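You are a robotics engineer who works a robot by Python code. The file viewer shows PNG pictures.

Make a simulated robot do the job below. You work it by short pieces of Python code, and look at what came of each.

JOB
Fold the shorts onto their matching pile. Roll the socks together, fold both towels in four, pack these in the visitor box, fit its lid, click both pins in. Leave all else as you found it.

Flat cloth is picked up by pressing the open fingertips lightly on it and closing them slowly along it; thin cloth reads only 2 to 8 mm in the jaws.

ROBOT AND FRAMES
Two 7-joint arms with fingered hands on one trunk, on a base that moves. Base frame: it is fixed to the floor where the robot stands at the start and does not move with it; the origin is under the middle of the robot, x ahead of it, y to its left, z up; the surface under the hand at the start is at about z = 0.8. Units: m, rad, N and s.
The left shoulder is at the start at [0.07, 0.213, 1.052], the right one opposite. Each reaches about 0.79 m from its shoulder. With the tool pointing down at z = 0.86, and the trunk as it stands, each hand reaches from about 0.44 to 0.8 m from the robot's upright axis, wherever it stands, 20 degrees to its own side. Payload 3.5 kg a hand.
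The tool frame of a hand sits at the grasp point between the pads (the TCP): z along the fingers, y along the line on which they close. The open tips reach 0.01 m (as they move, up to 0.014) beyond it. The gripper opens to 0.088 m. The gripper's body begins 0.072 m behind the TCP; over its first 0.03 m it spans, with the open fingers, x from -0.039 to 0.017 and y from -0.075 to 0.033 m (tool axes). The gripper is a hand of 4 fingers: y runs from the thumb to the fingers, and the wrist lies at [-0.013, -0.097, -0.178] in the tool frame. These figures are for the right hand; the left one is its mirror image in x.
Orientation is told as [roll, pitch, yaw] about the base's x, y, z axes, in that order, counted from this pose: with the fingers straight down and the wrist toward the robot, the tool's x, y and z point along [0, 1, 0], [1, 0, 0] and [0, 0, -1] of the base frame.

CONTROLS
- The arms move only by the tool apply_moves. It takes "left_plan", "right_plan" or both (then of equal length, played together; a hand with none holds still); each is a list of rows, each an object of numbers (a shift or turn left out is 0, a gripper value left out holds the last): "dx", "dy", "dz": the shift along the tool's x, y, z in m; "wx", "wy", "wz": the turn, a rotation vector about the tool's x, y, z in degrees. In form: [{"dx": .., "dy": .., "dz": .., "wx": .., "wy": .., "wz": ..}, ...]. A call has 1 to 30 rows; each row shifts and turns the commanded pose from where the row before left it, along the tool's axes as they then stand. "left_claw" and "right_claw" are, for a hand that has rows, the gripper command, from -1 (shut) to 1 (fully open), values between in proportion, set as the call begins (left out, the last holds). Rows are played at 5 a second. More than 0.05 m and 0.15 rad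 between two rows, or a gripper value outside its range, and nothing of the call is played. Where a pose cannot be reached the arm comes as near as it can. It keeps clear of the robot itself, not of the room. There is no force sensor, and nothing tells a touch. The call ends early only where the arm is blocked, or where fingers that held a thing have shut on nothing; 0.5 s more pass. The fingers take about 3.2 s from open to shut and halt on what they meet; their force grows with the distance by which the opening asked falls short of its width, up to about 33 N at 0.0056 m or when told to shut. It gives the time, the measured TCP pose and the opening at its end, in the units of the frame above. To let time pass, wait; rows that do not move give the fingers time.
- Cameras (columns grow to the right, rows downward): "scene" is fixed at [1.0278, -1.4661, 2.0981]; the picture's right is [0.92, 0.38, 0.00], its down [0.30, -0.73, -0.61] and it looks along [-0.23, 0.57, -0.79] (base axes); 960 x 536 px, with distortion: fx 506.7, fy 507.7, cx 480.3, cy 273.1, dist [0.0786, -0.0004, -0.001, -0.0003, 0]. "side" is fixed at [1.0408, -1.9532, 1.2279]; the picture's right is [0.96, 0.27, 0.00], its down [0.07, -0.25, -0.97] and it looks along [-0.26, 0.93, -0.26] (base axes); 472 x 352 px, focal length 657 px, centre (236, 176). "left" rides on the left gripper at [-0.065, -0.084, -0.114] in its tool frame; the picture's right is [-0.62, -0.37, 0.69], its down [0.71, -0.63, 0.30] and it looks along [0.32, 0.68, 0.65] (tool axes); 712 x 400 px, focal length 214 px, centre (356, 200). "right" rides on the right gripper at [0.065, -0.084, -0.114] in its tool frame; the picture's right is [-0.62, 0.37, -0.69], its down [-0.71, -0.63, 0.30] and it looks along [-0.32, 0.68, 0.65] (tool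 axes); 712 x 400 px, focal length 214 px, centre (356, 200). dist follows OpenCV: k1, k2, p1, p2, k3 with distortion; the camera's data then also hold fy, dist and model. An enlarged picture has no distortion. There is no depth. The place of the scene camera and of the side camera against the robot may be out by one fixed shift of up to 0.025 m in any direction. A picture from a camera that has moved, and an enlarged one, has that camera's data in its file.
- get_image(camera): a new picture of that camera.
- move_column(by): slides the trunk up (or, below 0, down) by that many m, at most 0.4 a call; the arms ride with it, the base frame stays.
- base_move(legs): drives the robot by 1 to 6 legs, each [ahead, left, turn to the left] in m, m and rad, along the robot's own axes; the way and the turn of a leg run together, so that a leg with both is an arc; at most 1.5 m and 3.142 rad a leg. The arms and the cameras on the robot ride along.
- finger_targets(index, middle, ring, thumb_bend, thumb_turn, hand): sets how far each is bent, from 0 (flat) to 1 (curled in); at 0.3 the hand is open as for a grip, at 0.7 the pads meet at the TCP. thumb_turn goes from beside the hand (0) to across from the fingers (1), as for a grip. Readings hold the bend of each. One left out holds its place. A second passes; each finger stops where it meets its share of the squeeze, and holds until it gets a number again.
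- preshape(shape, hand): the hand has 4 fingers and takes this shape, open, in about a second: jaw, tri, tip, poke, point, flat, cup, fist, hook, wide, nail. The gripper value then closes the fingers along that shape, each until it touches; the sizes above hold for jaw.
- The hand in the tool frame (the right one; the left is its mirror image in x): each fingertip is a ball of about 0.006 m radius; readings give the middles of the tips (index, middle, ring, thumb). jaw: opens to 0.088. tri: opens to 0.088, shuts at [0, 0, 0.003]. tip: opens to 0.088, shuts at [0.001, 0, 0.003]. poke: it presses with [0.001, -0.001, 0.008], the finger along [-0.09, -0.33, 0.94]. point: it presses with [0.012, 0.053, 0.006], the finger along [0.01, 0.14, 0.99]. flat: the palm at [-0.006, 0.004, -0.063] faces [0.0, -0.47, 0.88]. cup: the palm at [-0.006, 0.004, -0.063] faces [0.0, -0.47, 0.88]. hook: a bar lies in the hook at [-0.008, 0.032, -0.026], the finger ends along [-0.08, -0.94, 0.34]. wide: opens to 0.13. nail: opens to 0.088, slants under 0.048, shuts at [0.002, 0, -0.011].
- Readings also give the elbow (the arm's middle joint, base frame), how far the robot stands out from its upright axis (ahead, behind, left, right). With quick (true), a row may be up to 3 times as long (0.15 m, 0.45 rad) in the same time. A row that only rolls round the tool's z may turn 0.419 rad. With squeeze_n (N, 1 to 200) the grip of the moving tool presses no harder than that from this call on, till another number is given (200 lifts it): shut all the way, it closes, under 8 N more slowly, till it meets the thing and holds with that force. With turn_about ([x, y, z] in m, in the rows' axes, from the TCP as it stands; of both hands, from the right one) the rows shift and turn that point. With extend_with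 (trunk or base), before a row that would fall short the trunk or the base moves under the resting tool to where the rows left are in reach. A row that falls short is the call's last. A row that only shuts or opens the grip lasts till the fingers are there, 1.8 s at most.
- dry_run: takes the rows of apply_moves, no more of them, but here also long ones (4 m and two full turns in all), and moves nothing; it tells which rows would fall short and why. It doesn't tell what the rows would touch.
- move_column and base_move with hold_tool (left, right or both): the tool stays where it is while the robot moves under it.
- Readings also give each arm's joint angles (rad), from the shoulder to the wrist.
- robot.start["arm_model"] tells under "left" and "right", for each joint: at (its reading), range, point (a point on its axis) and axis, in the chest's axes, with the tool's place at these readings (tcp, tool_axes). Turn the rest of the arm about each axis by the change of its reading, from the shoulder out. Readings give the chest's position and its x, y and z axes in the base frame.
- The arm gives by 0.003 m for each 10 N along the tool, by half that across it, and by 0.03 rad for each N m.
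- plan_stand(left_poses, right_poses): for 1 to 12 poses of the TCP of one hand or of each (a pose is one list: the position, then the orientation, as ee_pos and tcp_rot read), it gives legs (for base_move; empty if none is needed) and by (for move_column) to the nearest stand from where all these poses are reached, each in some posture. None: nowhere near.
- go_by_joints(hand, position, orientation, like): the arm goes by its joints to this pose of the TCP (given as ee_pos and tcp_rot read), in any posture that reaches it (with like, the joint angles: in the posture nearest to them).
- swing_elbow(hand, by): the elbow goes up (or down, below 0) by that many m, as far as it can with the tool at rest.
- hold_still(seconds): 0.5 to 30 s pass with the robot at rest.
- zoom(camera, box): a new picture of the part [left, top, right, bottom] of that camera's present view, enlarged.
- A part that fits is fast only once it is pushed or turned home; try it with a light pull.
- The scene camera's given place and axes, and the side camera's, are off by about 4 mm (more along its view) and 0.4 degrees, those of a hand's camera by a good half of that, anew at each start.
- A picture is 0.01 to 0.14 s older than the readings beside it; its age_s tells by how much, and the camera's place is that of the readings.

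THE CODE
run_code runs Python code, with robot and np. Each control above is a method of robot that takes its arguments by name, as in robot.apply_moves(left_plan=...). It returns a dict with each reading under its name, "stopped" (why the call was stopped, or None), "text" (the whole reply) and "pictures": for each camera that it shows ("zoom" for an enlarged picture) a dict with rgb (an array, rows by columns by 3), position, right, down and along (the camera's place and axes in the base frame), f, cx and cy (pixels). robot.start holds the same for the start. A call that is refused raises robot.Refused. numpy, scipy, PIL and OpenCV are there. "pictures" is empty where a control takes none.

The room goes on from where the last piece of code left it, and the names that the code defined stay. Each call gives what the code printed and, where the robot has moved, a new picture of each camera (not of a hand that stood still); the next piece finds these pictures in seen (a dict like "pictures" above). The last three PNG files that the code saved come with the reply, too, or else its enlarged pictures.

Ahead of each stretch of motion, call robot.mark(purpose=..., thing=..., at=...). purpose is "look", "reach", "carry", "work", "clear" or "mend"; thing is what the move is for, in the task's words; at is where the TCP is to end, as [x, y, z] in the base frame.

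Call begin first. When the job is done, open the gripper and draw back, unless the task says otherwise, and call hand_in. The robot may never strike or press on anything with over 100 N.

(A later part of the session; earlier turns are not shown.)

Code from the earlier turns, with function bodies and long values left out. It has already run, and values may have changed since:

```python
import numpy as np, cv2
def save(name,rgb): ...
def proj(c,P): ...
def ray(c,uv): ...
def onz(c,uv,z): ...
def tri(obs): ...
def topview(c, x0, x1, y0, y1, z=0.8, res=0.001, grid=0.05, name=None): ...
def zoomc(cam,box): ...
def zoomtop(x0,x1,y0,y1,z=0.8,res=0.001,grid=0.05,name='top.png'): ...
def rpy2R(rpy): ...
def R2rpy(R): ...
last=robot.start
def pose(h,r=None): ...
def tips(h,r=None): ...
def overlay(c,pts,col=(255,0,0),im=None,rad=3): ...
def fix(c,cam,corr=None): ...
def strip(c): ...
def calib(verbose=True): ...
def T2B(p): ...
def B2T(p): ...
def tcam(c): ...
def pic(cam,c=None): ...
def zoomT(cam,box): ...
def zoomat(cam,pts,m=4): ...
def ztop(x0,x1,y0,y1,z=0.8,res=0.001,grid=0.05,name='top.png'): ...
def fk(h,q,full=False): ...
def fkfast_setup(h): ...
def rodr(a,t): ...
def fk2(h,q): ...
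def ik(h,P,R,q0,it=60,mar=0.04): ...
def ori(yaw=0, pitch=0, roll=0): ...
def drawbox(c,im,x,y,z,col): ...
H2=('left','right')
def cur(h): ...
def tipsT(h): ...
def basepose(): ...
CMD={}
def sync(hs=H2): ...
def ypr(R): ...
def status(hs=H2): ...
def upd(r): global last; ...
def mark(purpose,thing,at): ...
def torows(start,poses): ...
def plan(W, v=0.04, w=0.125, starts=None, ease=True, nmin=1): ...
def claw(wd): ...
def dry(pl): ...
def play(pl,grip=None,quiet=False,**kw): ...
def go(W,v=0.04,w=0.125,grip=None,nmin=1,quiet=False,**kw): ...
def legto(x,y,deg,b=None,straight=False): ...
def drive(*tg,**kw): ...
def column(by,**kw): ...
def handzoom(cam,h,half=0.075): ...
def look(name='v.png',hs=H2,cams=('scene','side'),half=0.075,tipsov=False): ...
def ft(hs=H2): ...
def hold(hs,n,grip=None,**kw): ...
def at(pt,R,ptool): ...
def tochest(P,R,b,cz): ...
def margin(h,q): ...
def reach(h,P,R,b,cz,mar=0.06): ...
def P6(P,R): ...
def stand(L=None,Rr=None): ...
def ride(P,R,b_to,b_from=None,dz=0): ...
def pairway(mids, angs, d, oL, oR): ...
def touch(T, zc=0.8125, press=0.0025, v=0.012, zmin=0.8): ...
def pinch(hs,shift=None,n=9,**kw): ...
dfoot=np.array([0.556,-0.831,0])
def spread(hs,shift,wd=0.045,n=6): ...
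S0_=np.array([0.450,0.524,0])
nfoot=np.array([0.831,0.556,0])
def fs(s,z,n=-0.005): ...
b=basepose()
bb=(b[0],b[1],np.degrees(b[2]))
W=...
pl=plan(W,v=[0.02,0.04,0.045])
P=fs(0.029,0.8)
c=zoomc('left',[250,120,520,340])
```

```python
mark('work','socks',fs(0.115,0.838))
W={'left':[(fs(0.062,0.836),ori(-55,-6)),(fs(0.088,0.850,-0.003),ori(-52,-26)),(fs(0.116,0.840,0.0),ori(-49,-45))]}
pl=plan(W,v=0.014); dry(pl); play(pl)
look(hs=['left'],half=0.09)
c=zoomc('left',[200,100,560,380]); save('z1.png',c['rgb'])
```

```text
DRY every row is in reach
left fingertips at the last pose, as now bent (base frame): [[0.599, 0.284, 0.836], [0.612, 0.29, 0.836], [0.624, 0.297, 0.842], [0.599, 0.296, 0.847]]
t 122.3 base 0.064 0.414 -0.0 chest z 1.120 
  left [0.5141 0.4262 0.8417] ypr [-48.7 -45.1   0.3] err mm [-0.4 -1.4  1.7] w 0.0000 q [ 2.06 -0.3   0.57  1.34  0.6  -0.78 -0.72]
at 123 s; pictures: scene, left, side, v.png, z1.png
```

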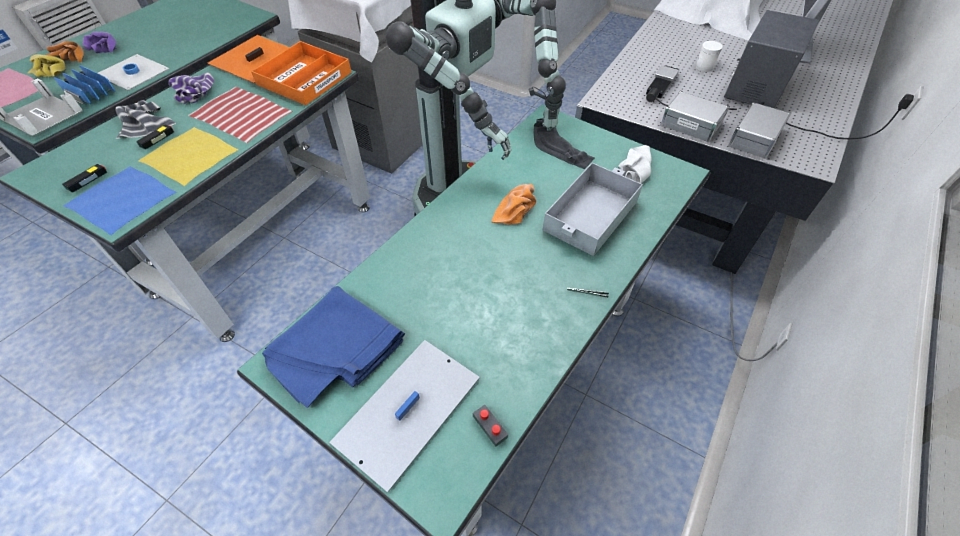

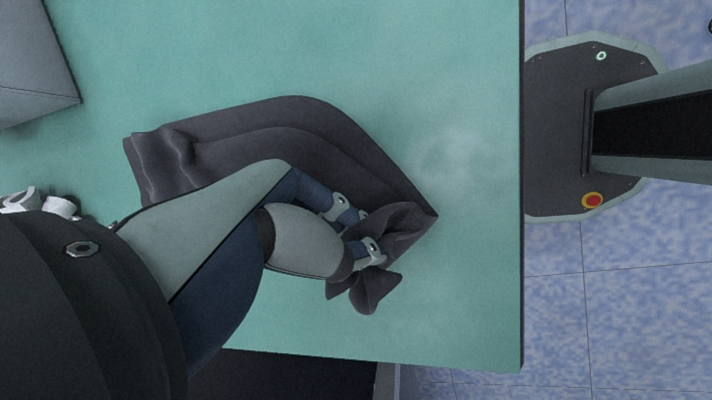

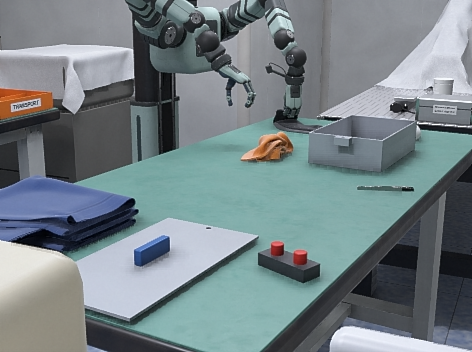

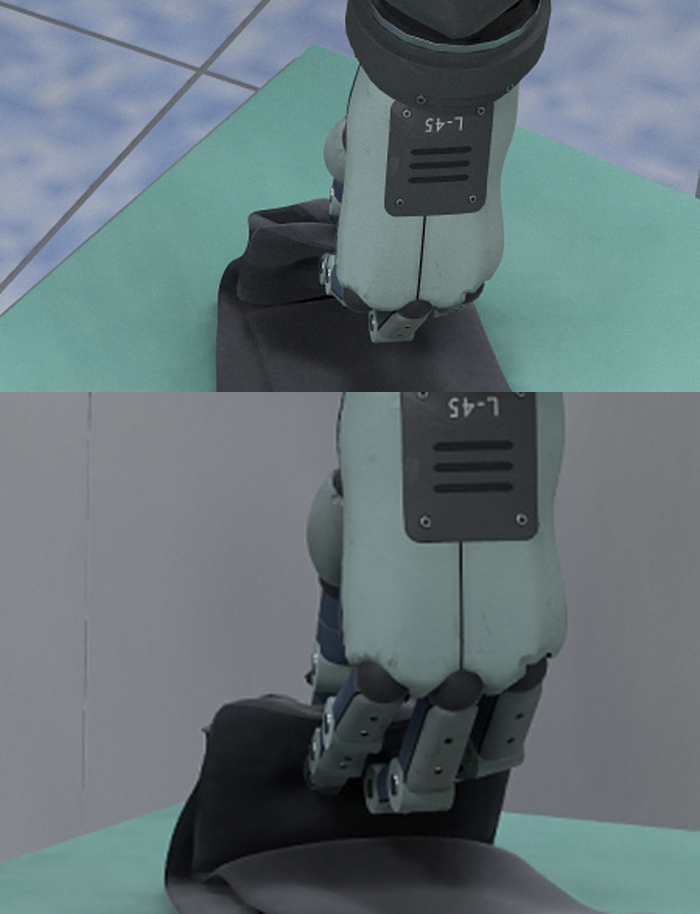

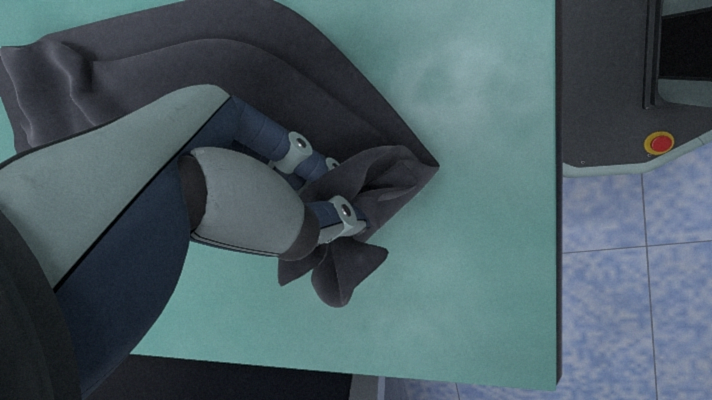

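```python
W={'left':[(fs(0.130,0.835,0.002),ori(-48,-45))]}
play(plan(W,v=0.008),quiet=True)
W={'left':[(fs(0.134,0.840,0.002),ori(-48,-43)),(fs(0.150,0.850,0.002),ori(-48,-34)),(fs(0.155,0.885,0.002),ori(-48,-15))]}
pl=plan(W,v=[0.002,0.006,0.015]); dry(pl); play(pl,grip={'left':0.04})
look(hs=['left'],half=0.1)
c=zoomc('left',[200,100,560,380]); save('z1.png',c['rgb'])
```

```text
DRY every row is in reach
left fingertips at the last pose, as now bent (base frame): [[0.615, 0.246, 0.881], [0.628, 0.252, 0.882], [0.639, 0.261, 0.886], [0.613, 0.261, 0.886]]
t 126.9 base 0.064 0.414 -0.0 chest z 1.120 
  left [0.5383 0.3952 0.8857] ypr [-48.1 -15.    0. ] err mm [ 0.4 -1.1  0.7] w 0.0412 q [ 2.22  0.02  0.73  1.74  0.41 -0.22 -0.64]
at 127 s; pictures: scene, left, side, v.png, z1.png
```

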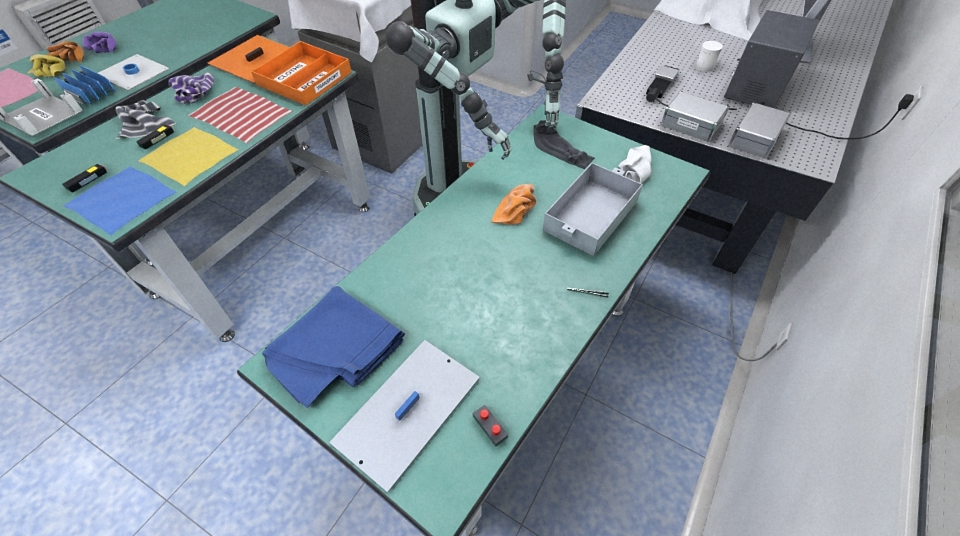

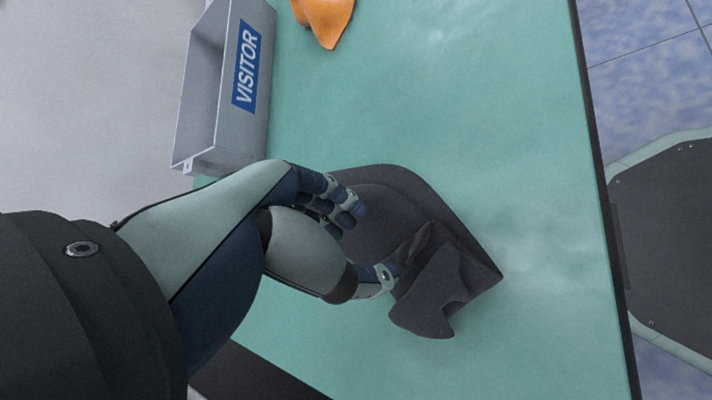

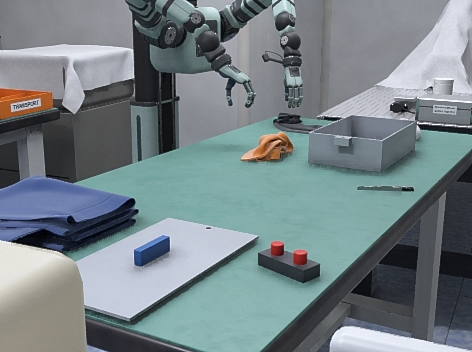

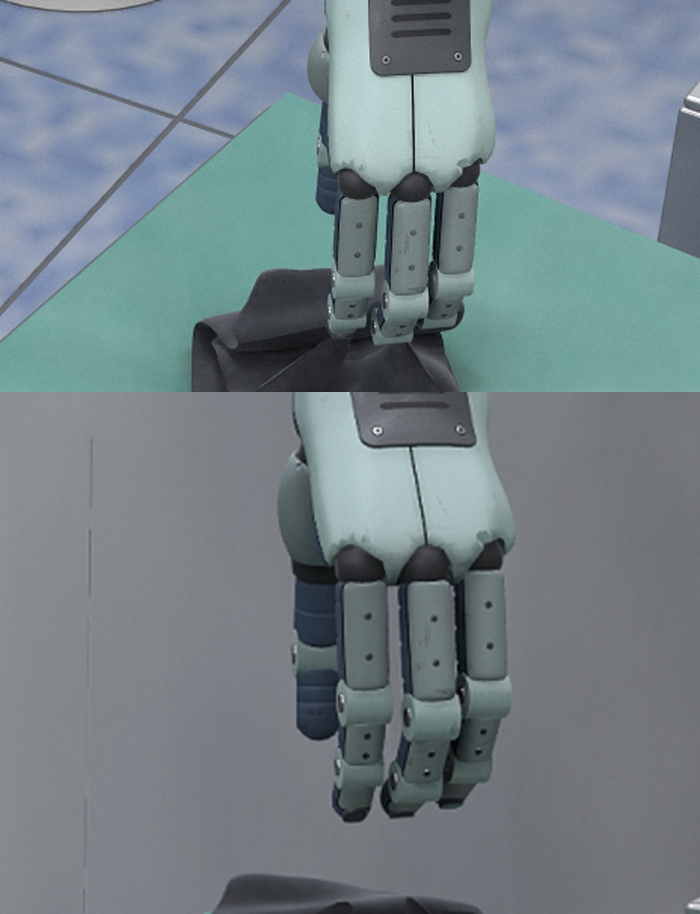

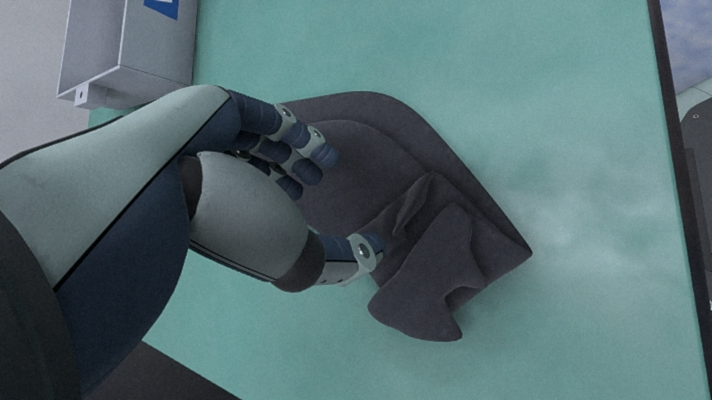

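```python
def bright(im,g=0.6): return (255*(im/255.)**g).astype(np.uint8)
cl=pic('left')
a=topview(cl,0.42,0.8,0.26,0.56,z=0.815,res=0.0005,grid=0.02)
zc=zoomat('scene',[[x,y,z] for x in(0.42,0.8) for y in(0.26,0.56) for z in(0.8,0.85)])
b=topview(zc,0.42,0.8,0.26,0.56,z=0.815,res=0.0005,grid=0.02)
save('t1.png',bright(np.hstack([a,b])))
zs=zoomT('side',[262,98,330,148])
im=np.ascontiguousarray(cv2.resize(bright(zs['rgb']),None,fx=2,fy=2))
for z in(0.8,0.81,0.82,0.83,0.84):
    u=proj(zs,np.array([fs(0.13,z,-0.07),fs(0.13,z,0.07)]))[0]*2; cv2.line(im,tuple(u[0].astype(int)),tuple(u[1].astype(int)),(255,0,0),1)
save('z1.png',im)
```

```text
at 127 s; pictures: t1.png, z1.png
```

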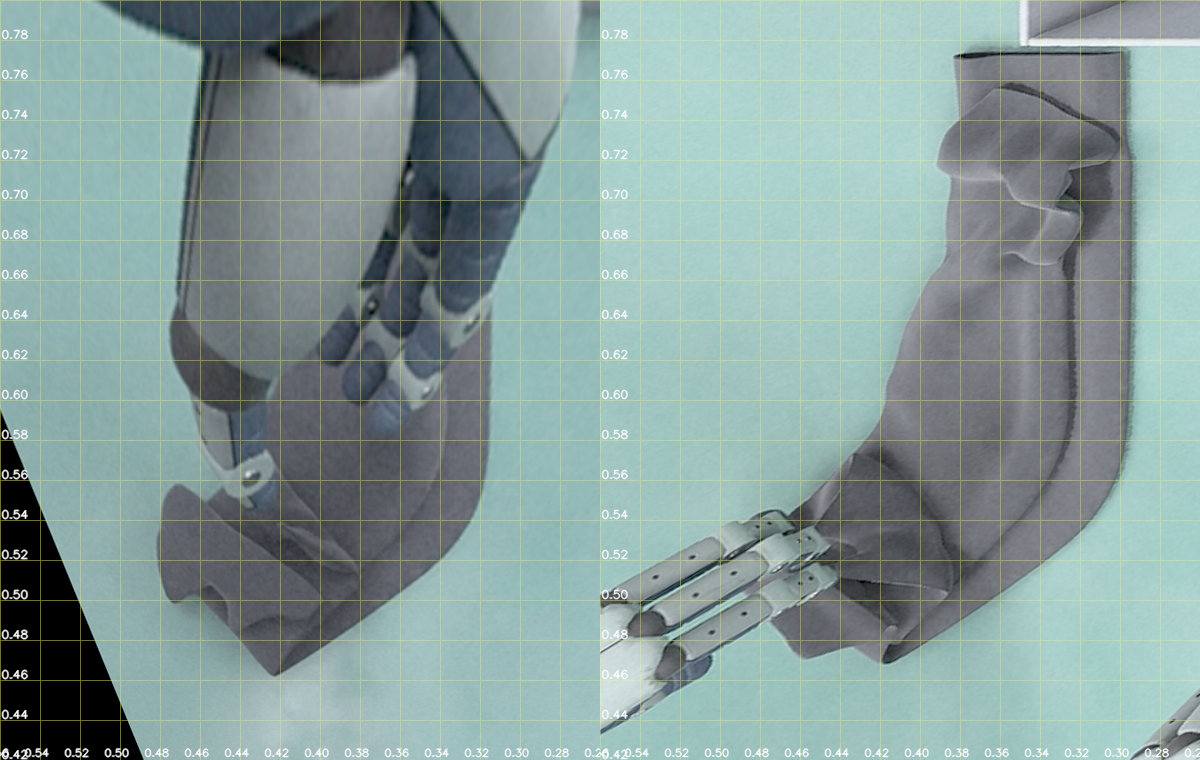

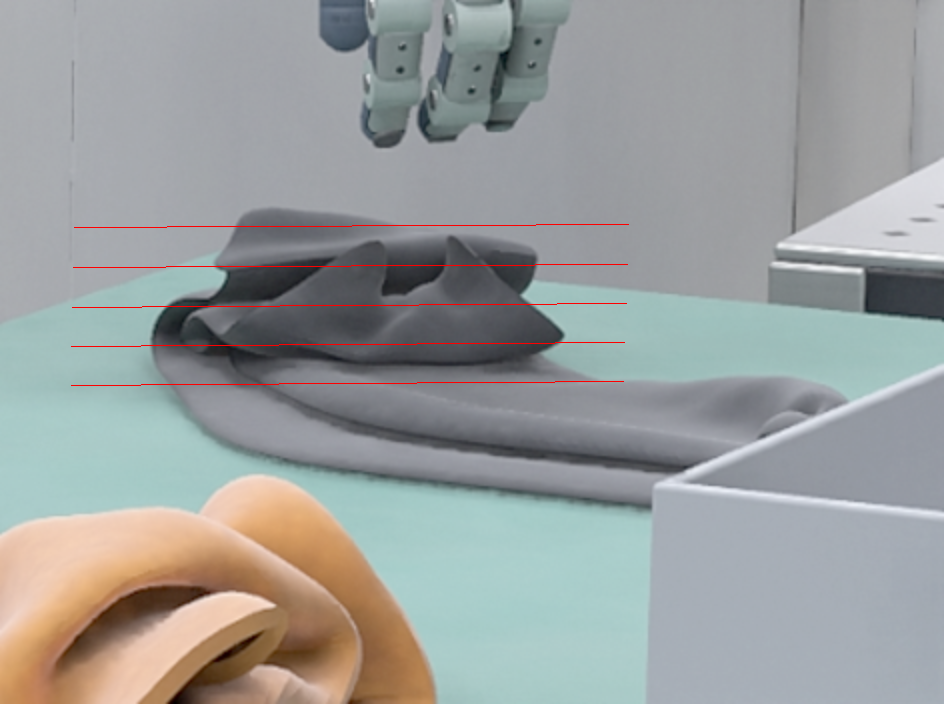

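```python
upd(robot.preshape(shape='flat',hand='left')); ft(['left']); print(last['left_bend'])
Fm=np.array(last['left_fingertips'])[:3].mean(0); print(Fm)
W={'left':[at(fs(0.175,0.885,0.0),ori(-49,2),Fm),at(fs(0.150,0.868,0.0),ori(-50,16),Fm)]}
pl=plan(W,v=0.03); dry(pl); play(pl); ft(['left'])
look(hs=['left'],half=0.14)
```

```text
tips left [[-9.5, 75.8, -15.7], [9.3, 82.6, -9.5], [26.8, 78.1, -15.6], [-39.0, 45.0, -39.4]] z [0.8813 0.8735 0.8806 0.9122]
[0.06, 0.05, 0.04, 0.33, 0.09]
[ 0.00886667  0.07883333 -0.0136    ]
DRY every row is in reach
left fingertips at the last pose, as now bent (base frame): [[0.598, 0.249, 0.87], [0.618, 0.249, 0.866], [0.631, 0.263, 0.871], [0.556, 0.269, 0.884]]
t 129.5 base 0.064 0.414 -0.0 chest z 1.121 
  left [0.4802 0.4482 0.8338] ypr [-50.1  15.9   0.1] err mm [-0.1 -0.6  0.6] w 0.0000 q [ 1.94  0.56  0.53  2.27 -0.22  0.58 -1.4 ]
  tips left [[-10.3, 81.9, -21.2], [8.8, 89.1, -15.7], [26.8, 81.3, -19.9], [-34.2, 46.7, -38.2]] z [0.8766 0.8733 0.8752 0.8832]
at 129 s; pictures: scene, left, side, v.png
```

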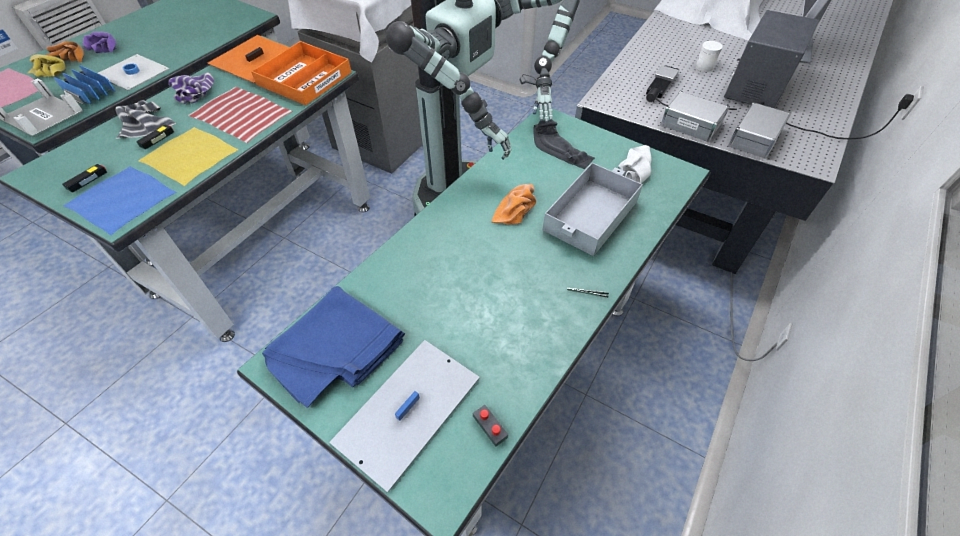

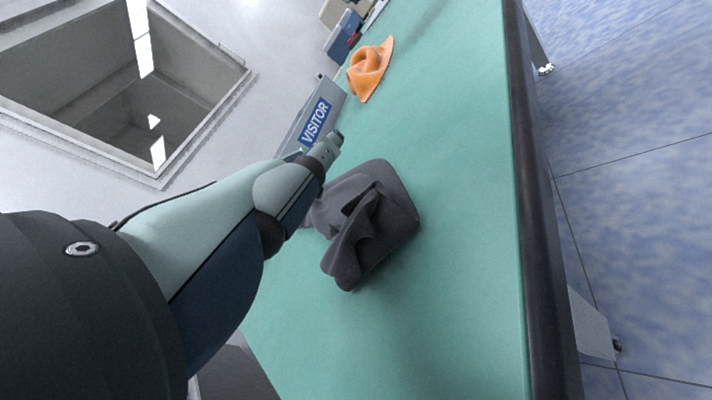

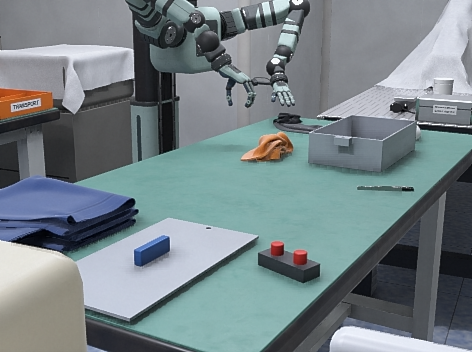

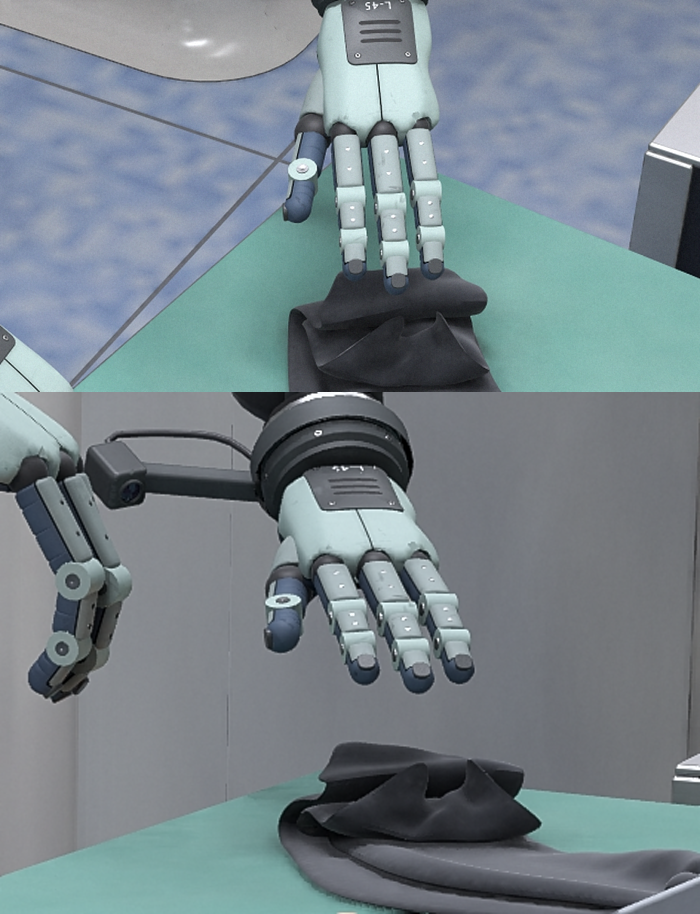

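```python
Fm=np.array([0.0085,0.085,-0.018])
Rf=ori(-50,24)
W={'left':[at(fs(0.128,0.848,0.002),Rf,Fm),at(fs(0.130,0.830,0.002),Rf,Fm),at(fs(0.145,0.826,0.003),Rf,Fm),at(fs(0.185,0.826,0.006),Rf,Fm)]}
pl=plan(W,v=[0.02,0.01,0.008,0.01]); dry(pl); play(pl); ft(['left'])
def sockview(name='v.png',c=None):
    zc=zoomat('scene',[[x,y,z] for x in(0.45,0.80) for y in(0.28,0.50) for z in(0.8,0.86)],m=0)
    zs=zoomT('side',[262,92,346,148]); cl=pic('left')
    a=cv2.resize(bright(zc['rgb']),(800,448)); b=cv2.resize(bright(zs['rgb']),(600,448)); 
    d=np.zeros((520,1400,3),np.uint8); d[:,:926]=cv2.resize(bright(cl['rgb'],0.7),(926,520))
    t=bright(topview(zc,0.44,0.83,0.22,0.575,z=0.82,res=0.00075,grid=0.05)); d[:t.shape[0],926:926+t.shape[1]]=t[:520,:474]
    save(name,np.vstack([np.hstack([a,b]),d])); return zc,zs,cl
_=sockview()
```

```text
DRY every row is in reach
left fingertips at the last pose, as now bent (base frame): [[0.614, 0.219, 0.828], [0.635, 0.219, 0.827], [0.648, 0.234, 0.827], [0.576, 0.243, 0.83]]
t 132.1 base 0.064 0.414 -0.0 chest z 1.121 
  left [0.5064 0.422  0.7753] ypr [-50.   23.8   0.1] err mm [ 0.3 -0.   0.3] w 0.0000 q [ 1.59  0.52  0.6   2.02 -0.53  0.55 -1.69]
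  tips left [[-10.3, 81.9, -21.2], [8.8, 89.1, -15.7], [26.8, 81.3, -19.9], [-34.2, 46.7, -38.2]] z [0.8277 0.8256 0.8263 0.829 ]
at 132 s; pictures: scene, left, side, v.png
```

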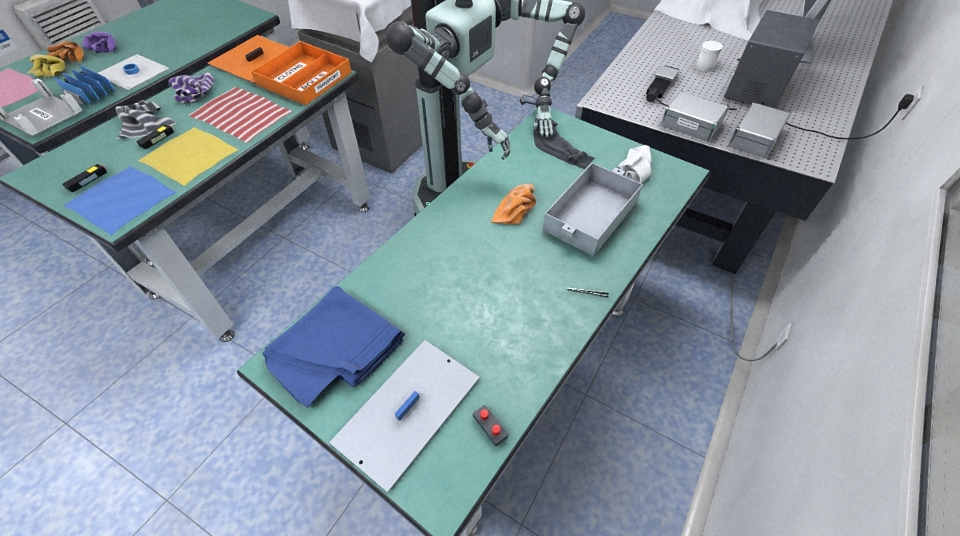

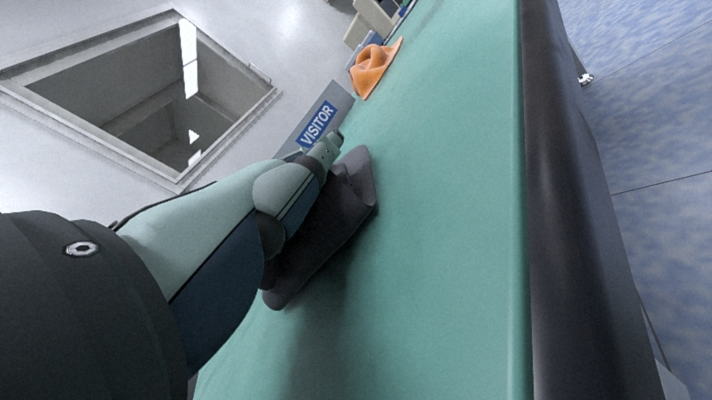

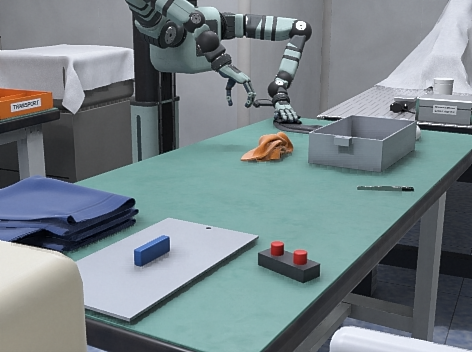

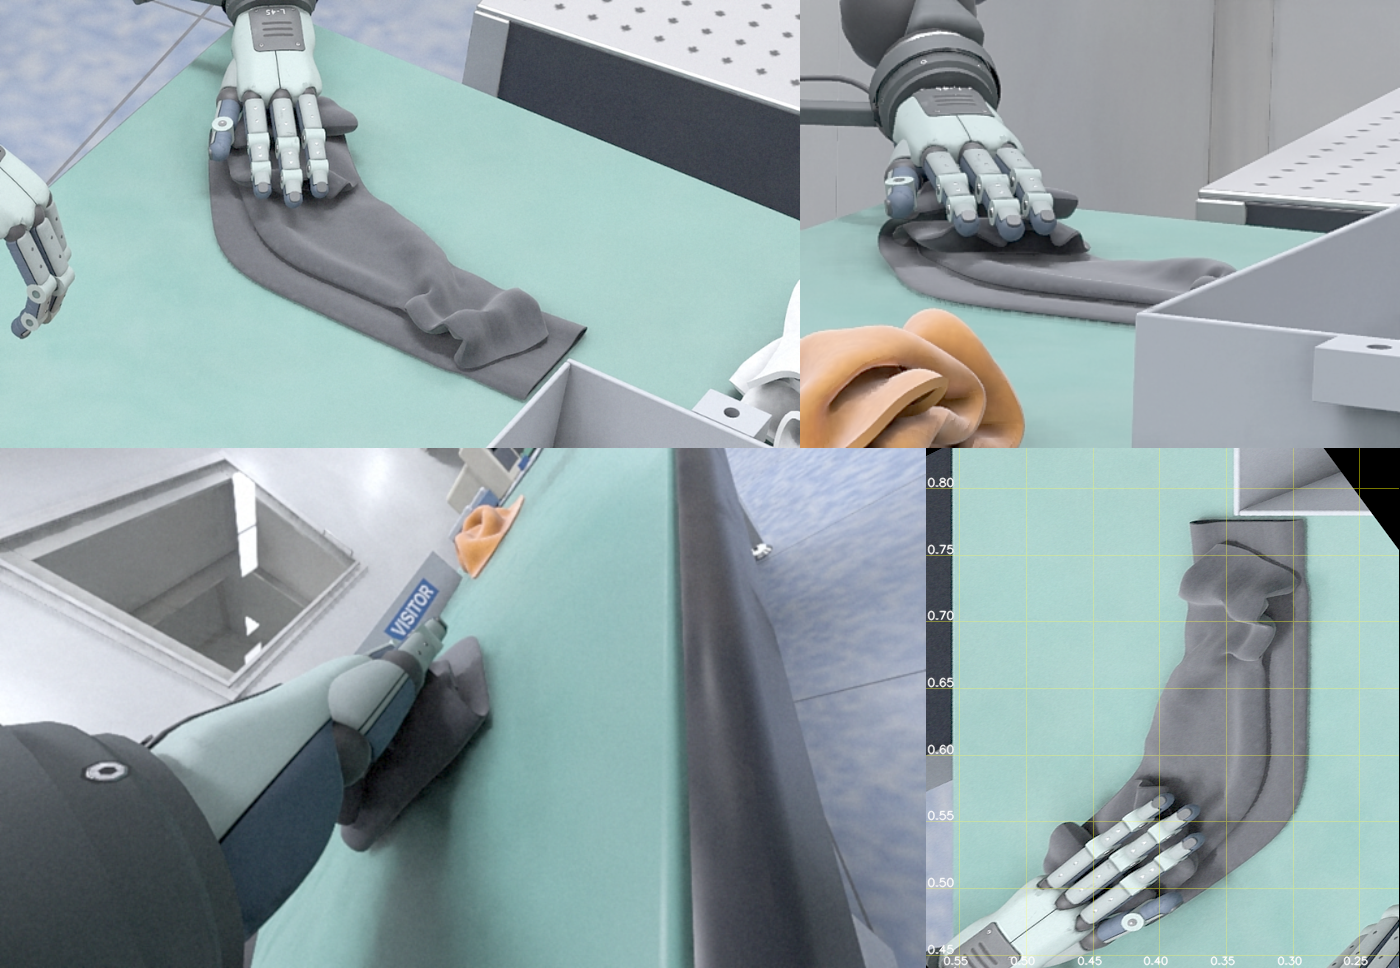

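```python
mark('reach','socks',fs(0.112,0.812))
W={'left':[at(fs(0.185,0.86,0.006),ori(-50,18),Fm),(fs(0.112,0.868,0.0),ori(-52,3))]}
pl=plan(W,v=0.035); dry(pl); play(pl,quiet=True)
upd(robot.preshape(shape='jaw',hand='left')); status(['left'])
def sockview2(name='t1.png',z=0.815,x0=0.42,x1=0.82):
    cl=pic('left'); a=topview(cl,x0,x1,0.25,0.55,z=z,res=0.0005,grid=0.02)
    zc=zoomat('scene',[[x,y,zz] for x in(x0,x1) for y in(0.25,0.55) for zz in(0.8,0.85)])
    b=topview(zc,x0,x1,0.25,0.55,z=z,res=0.0005,grid=0.02); save(name,bright(np.hstack([a,b])))
sockview2(); _=sockview()
```

```text
DRY every row is in reach
left fingertips at the last pose, as now bent (base frame): [[0.626, 0.212, 0.894], [0.647, 0.213, 0.889], [0.66, 0.226, 0.893], [0.59, 0.235, 0.91]]
t 134.5 base 0.064 0.414 -0.0 chest z 1.120 
  left [0.5123 0.4304 0.8681] ypr [-52.    2.9   0.3] err mm [ 0.1 -0.5  0.1] w 0.0840 q [ 2.13  0.38  0.71  2.1   0.23  0.26 -0.95]
at 135 s; pictures: scene, left, side, t1.png, v.png
```

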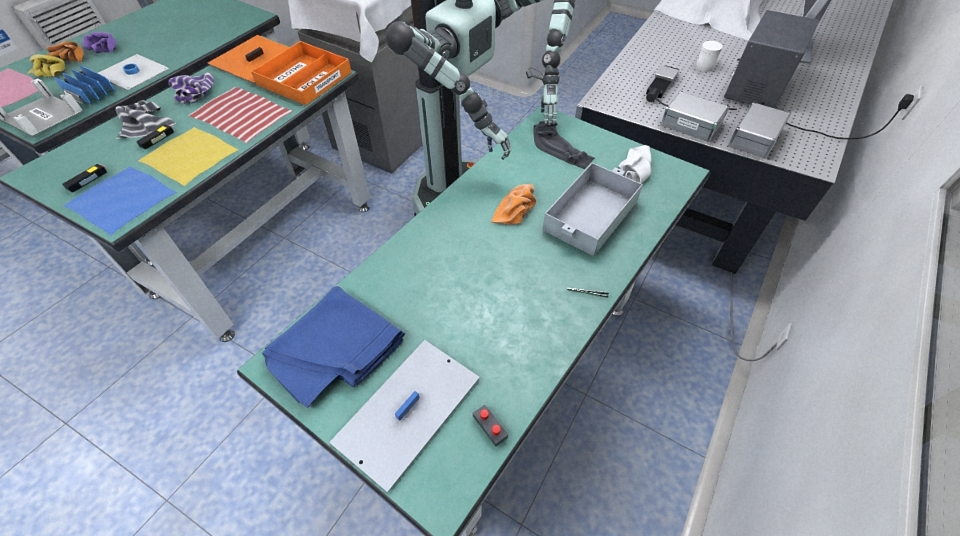

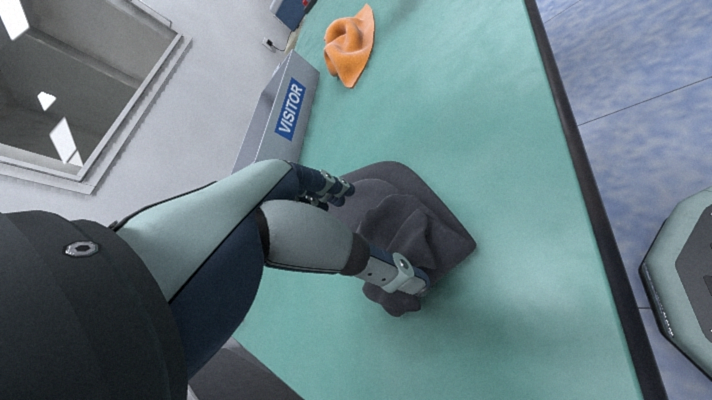

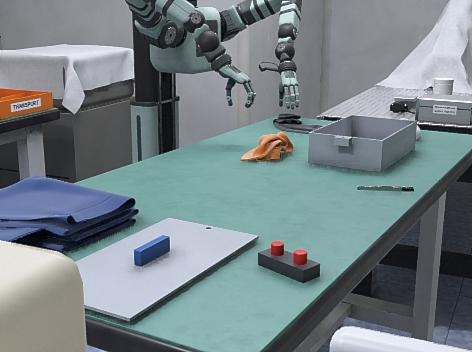

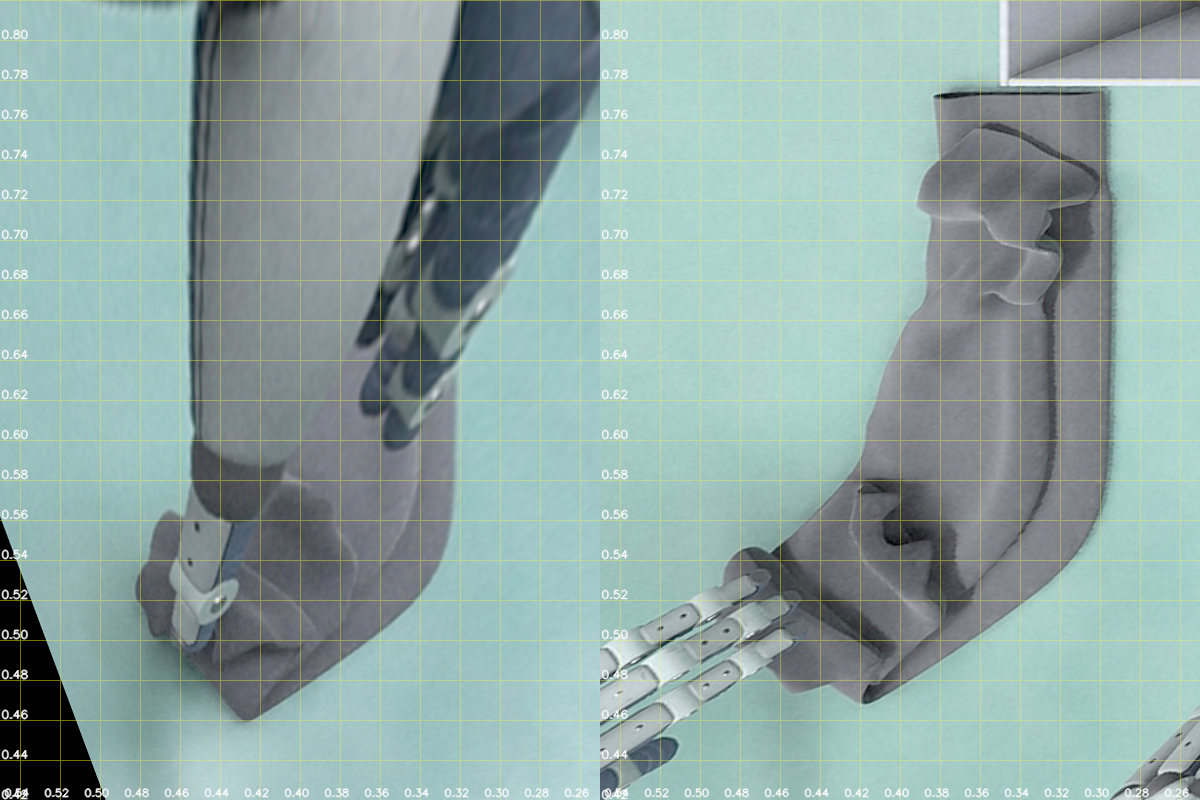

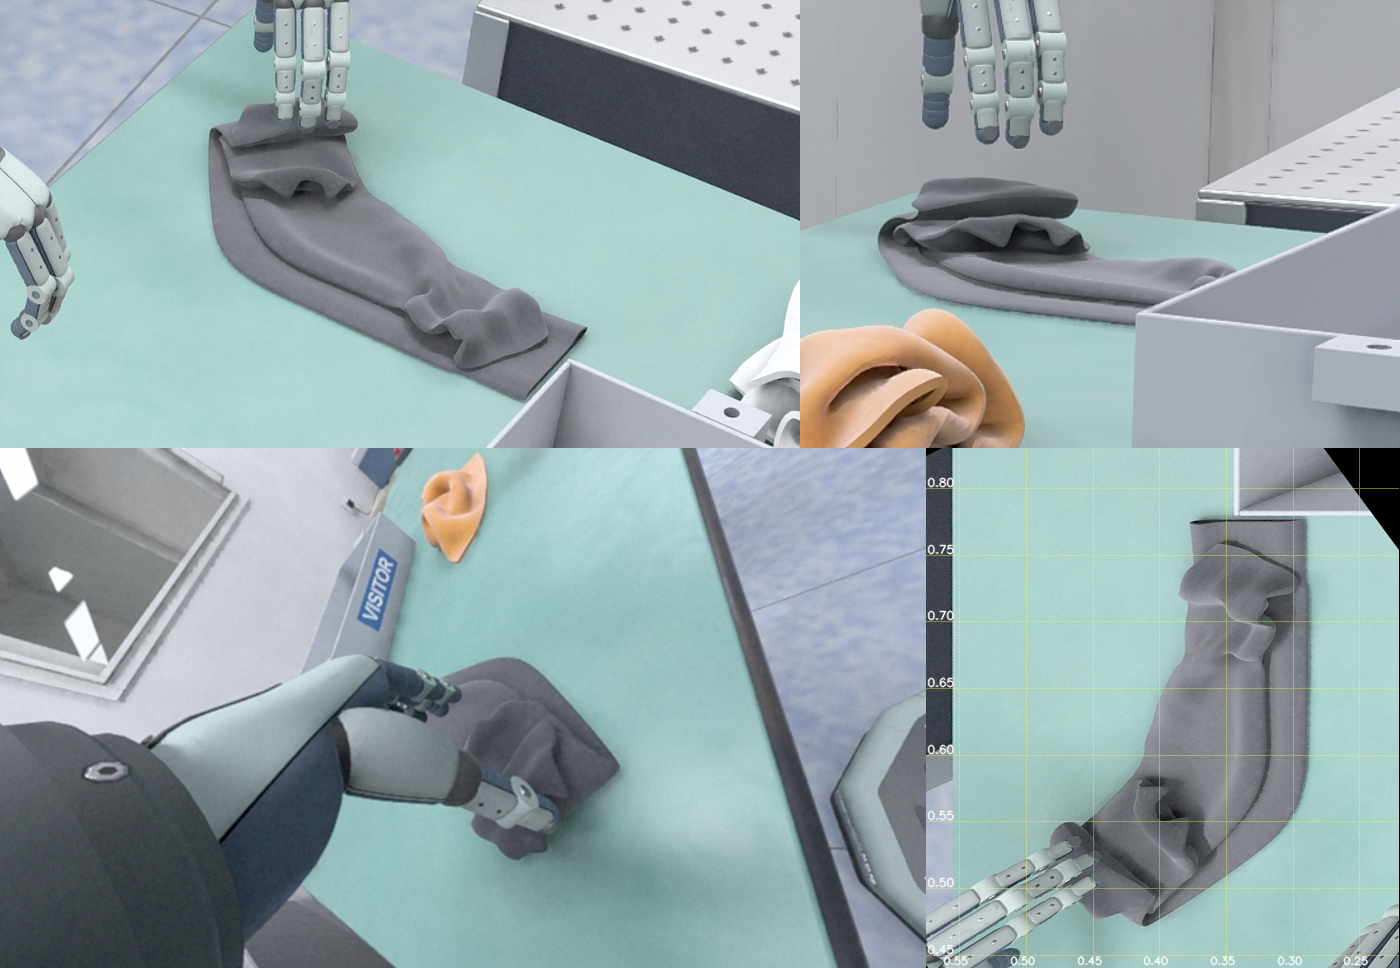

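```python
P=fs(0.104,0.8,-0.008)
go({'left':[(P+[0,0,0.05],ori(-51,4)),(P+[0,0,0.03],ori(-51,4))]},v=0.006,grip={'left':0.05},quiet=True)
touch({'left':(P[0],P[1])},zc=0.814)
pinch(['left'],{'left':dfoot*0.02},n=9)
_=sockview()
```

```text
t 138.4 base 0.064 0.414 -0.0 chest z 1.120 
  left [0.5018 0.4322 0.8122] ypr [-51.2   3.8   0.3] err mm [ 0.7 -0.9  2.9] w 0.0498 q [ 1.97  0.36  0.65  2.08  0.13  0.41 -1.05]
  tips left [[-4.8, 30.6, 3.2], [9.0, 31.2, 2.8], [23.2, 31.7, -0.1], [-0.2, -31.6, 3.6]] z [0.811  0.8115 0.8145 0.8065]
t 140.9 base 0.064 0.414 -0.0 chest z 1.120 
  left [0.5136 0.415  0.8134] ypr [-51.1   4.3   0.5] err mm [ 1.3 -1.5  4.1] w 0.0001 q [ 1.96  0.3   0.68  2.02  0.14  0.39 -1.02]
  tips left [[-5.4, 4.2, 4.6], [9.0, 3.7, 3.3], [23.2, -1.1, -0.6], [-0.1, -12.4, 2.3]] z [0.8091 0.8105 0.8141 0.8102]
at 141 s; pictures: scene, left, side, v.png
```

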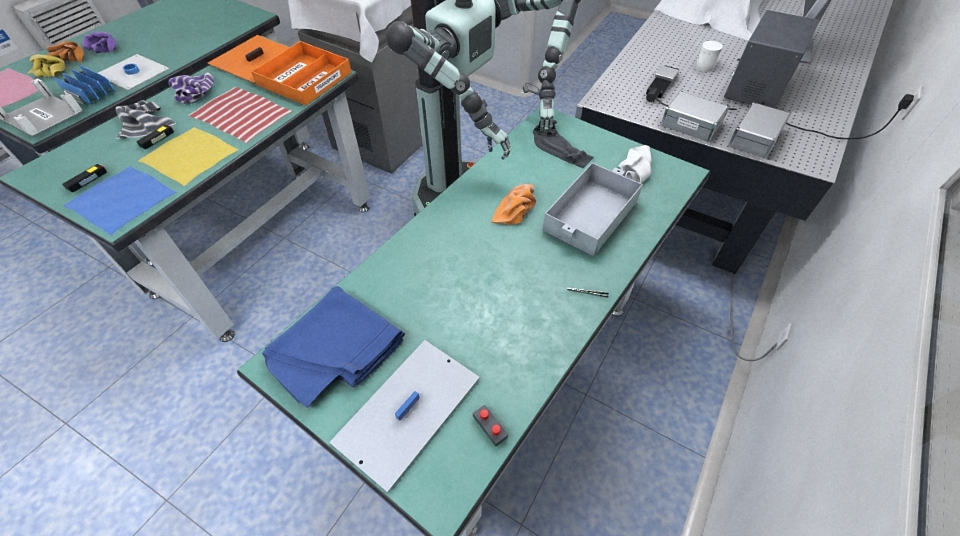

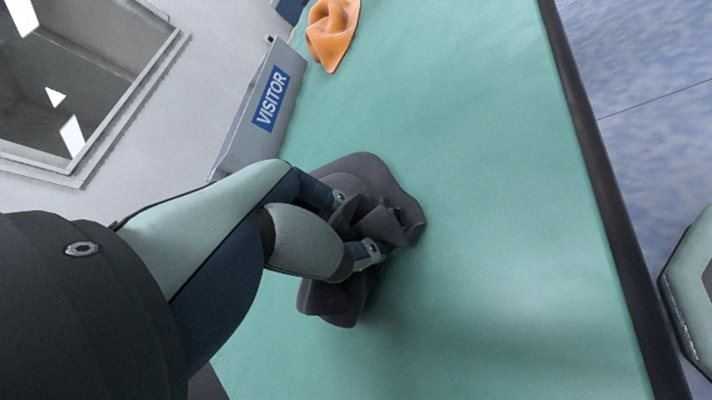

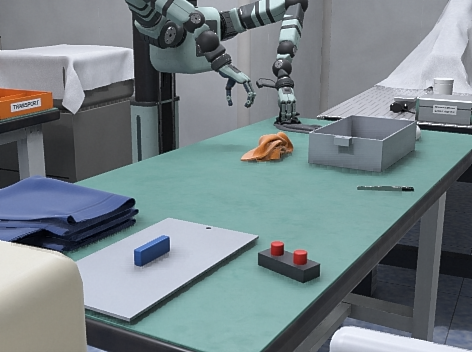

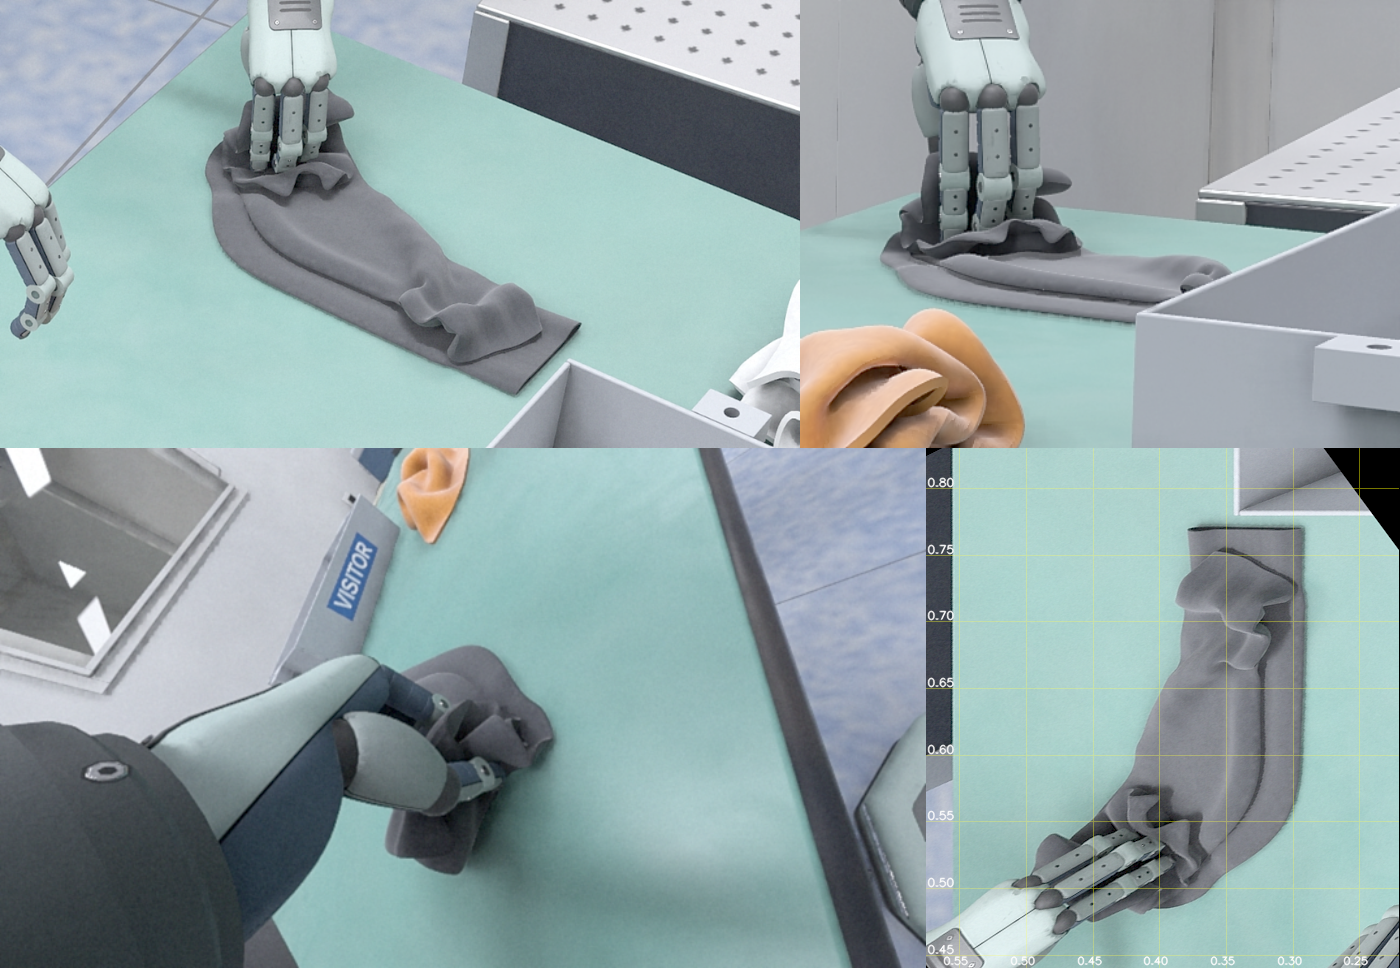

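```python
mark('work','socks',[0.568,0.366,0.84])
W={'left':[((0.517,0.410,0.838),ori(-47,-4)),((0.538,0.386,0.853),ori(-36,-22)),((0.568,0.366,0.840),ori(-24,-40))]}
pl=plan(W,v=0.014); dry(pl); play(pl)
_=sockview()
```

```text
DRY every row is in reach
left fingertips at the last pose, as now bent (base frame): [[0.638, 0.209, 0.835], [0.647, 0.218, 0.835], [0.655, 0.231, 0.84], [0.633, 0.219, 0.845]]
t 143.6 base 0.064 0.414 -0.0 chest z 1.121 
  left [0.5678 0.3655 0.841 ] ypr [-24.4 -39.2   0.2] err mm [-0.2 -0.5  1. ] w 0.0000 q [ 1.86 -0.39  0.61  0.86  0.8  -0.88 -0.54]
at 144 s; pictures: scene, left, side, v.png
```

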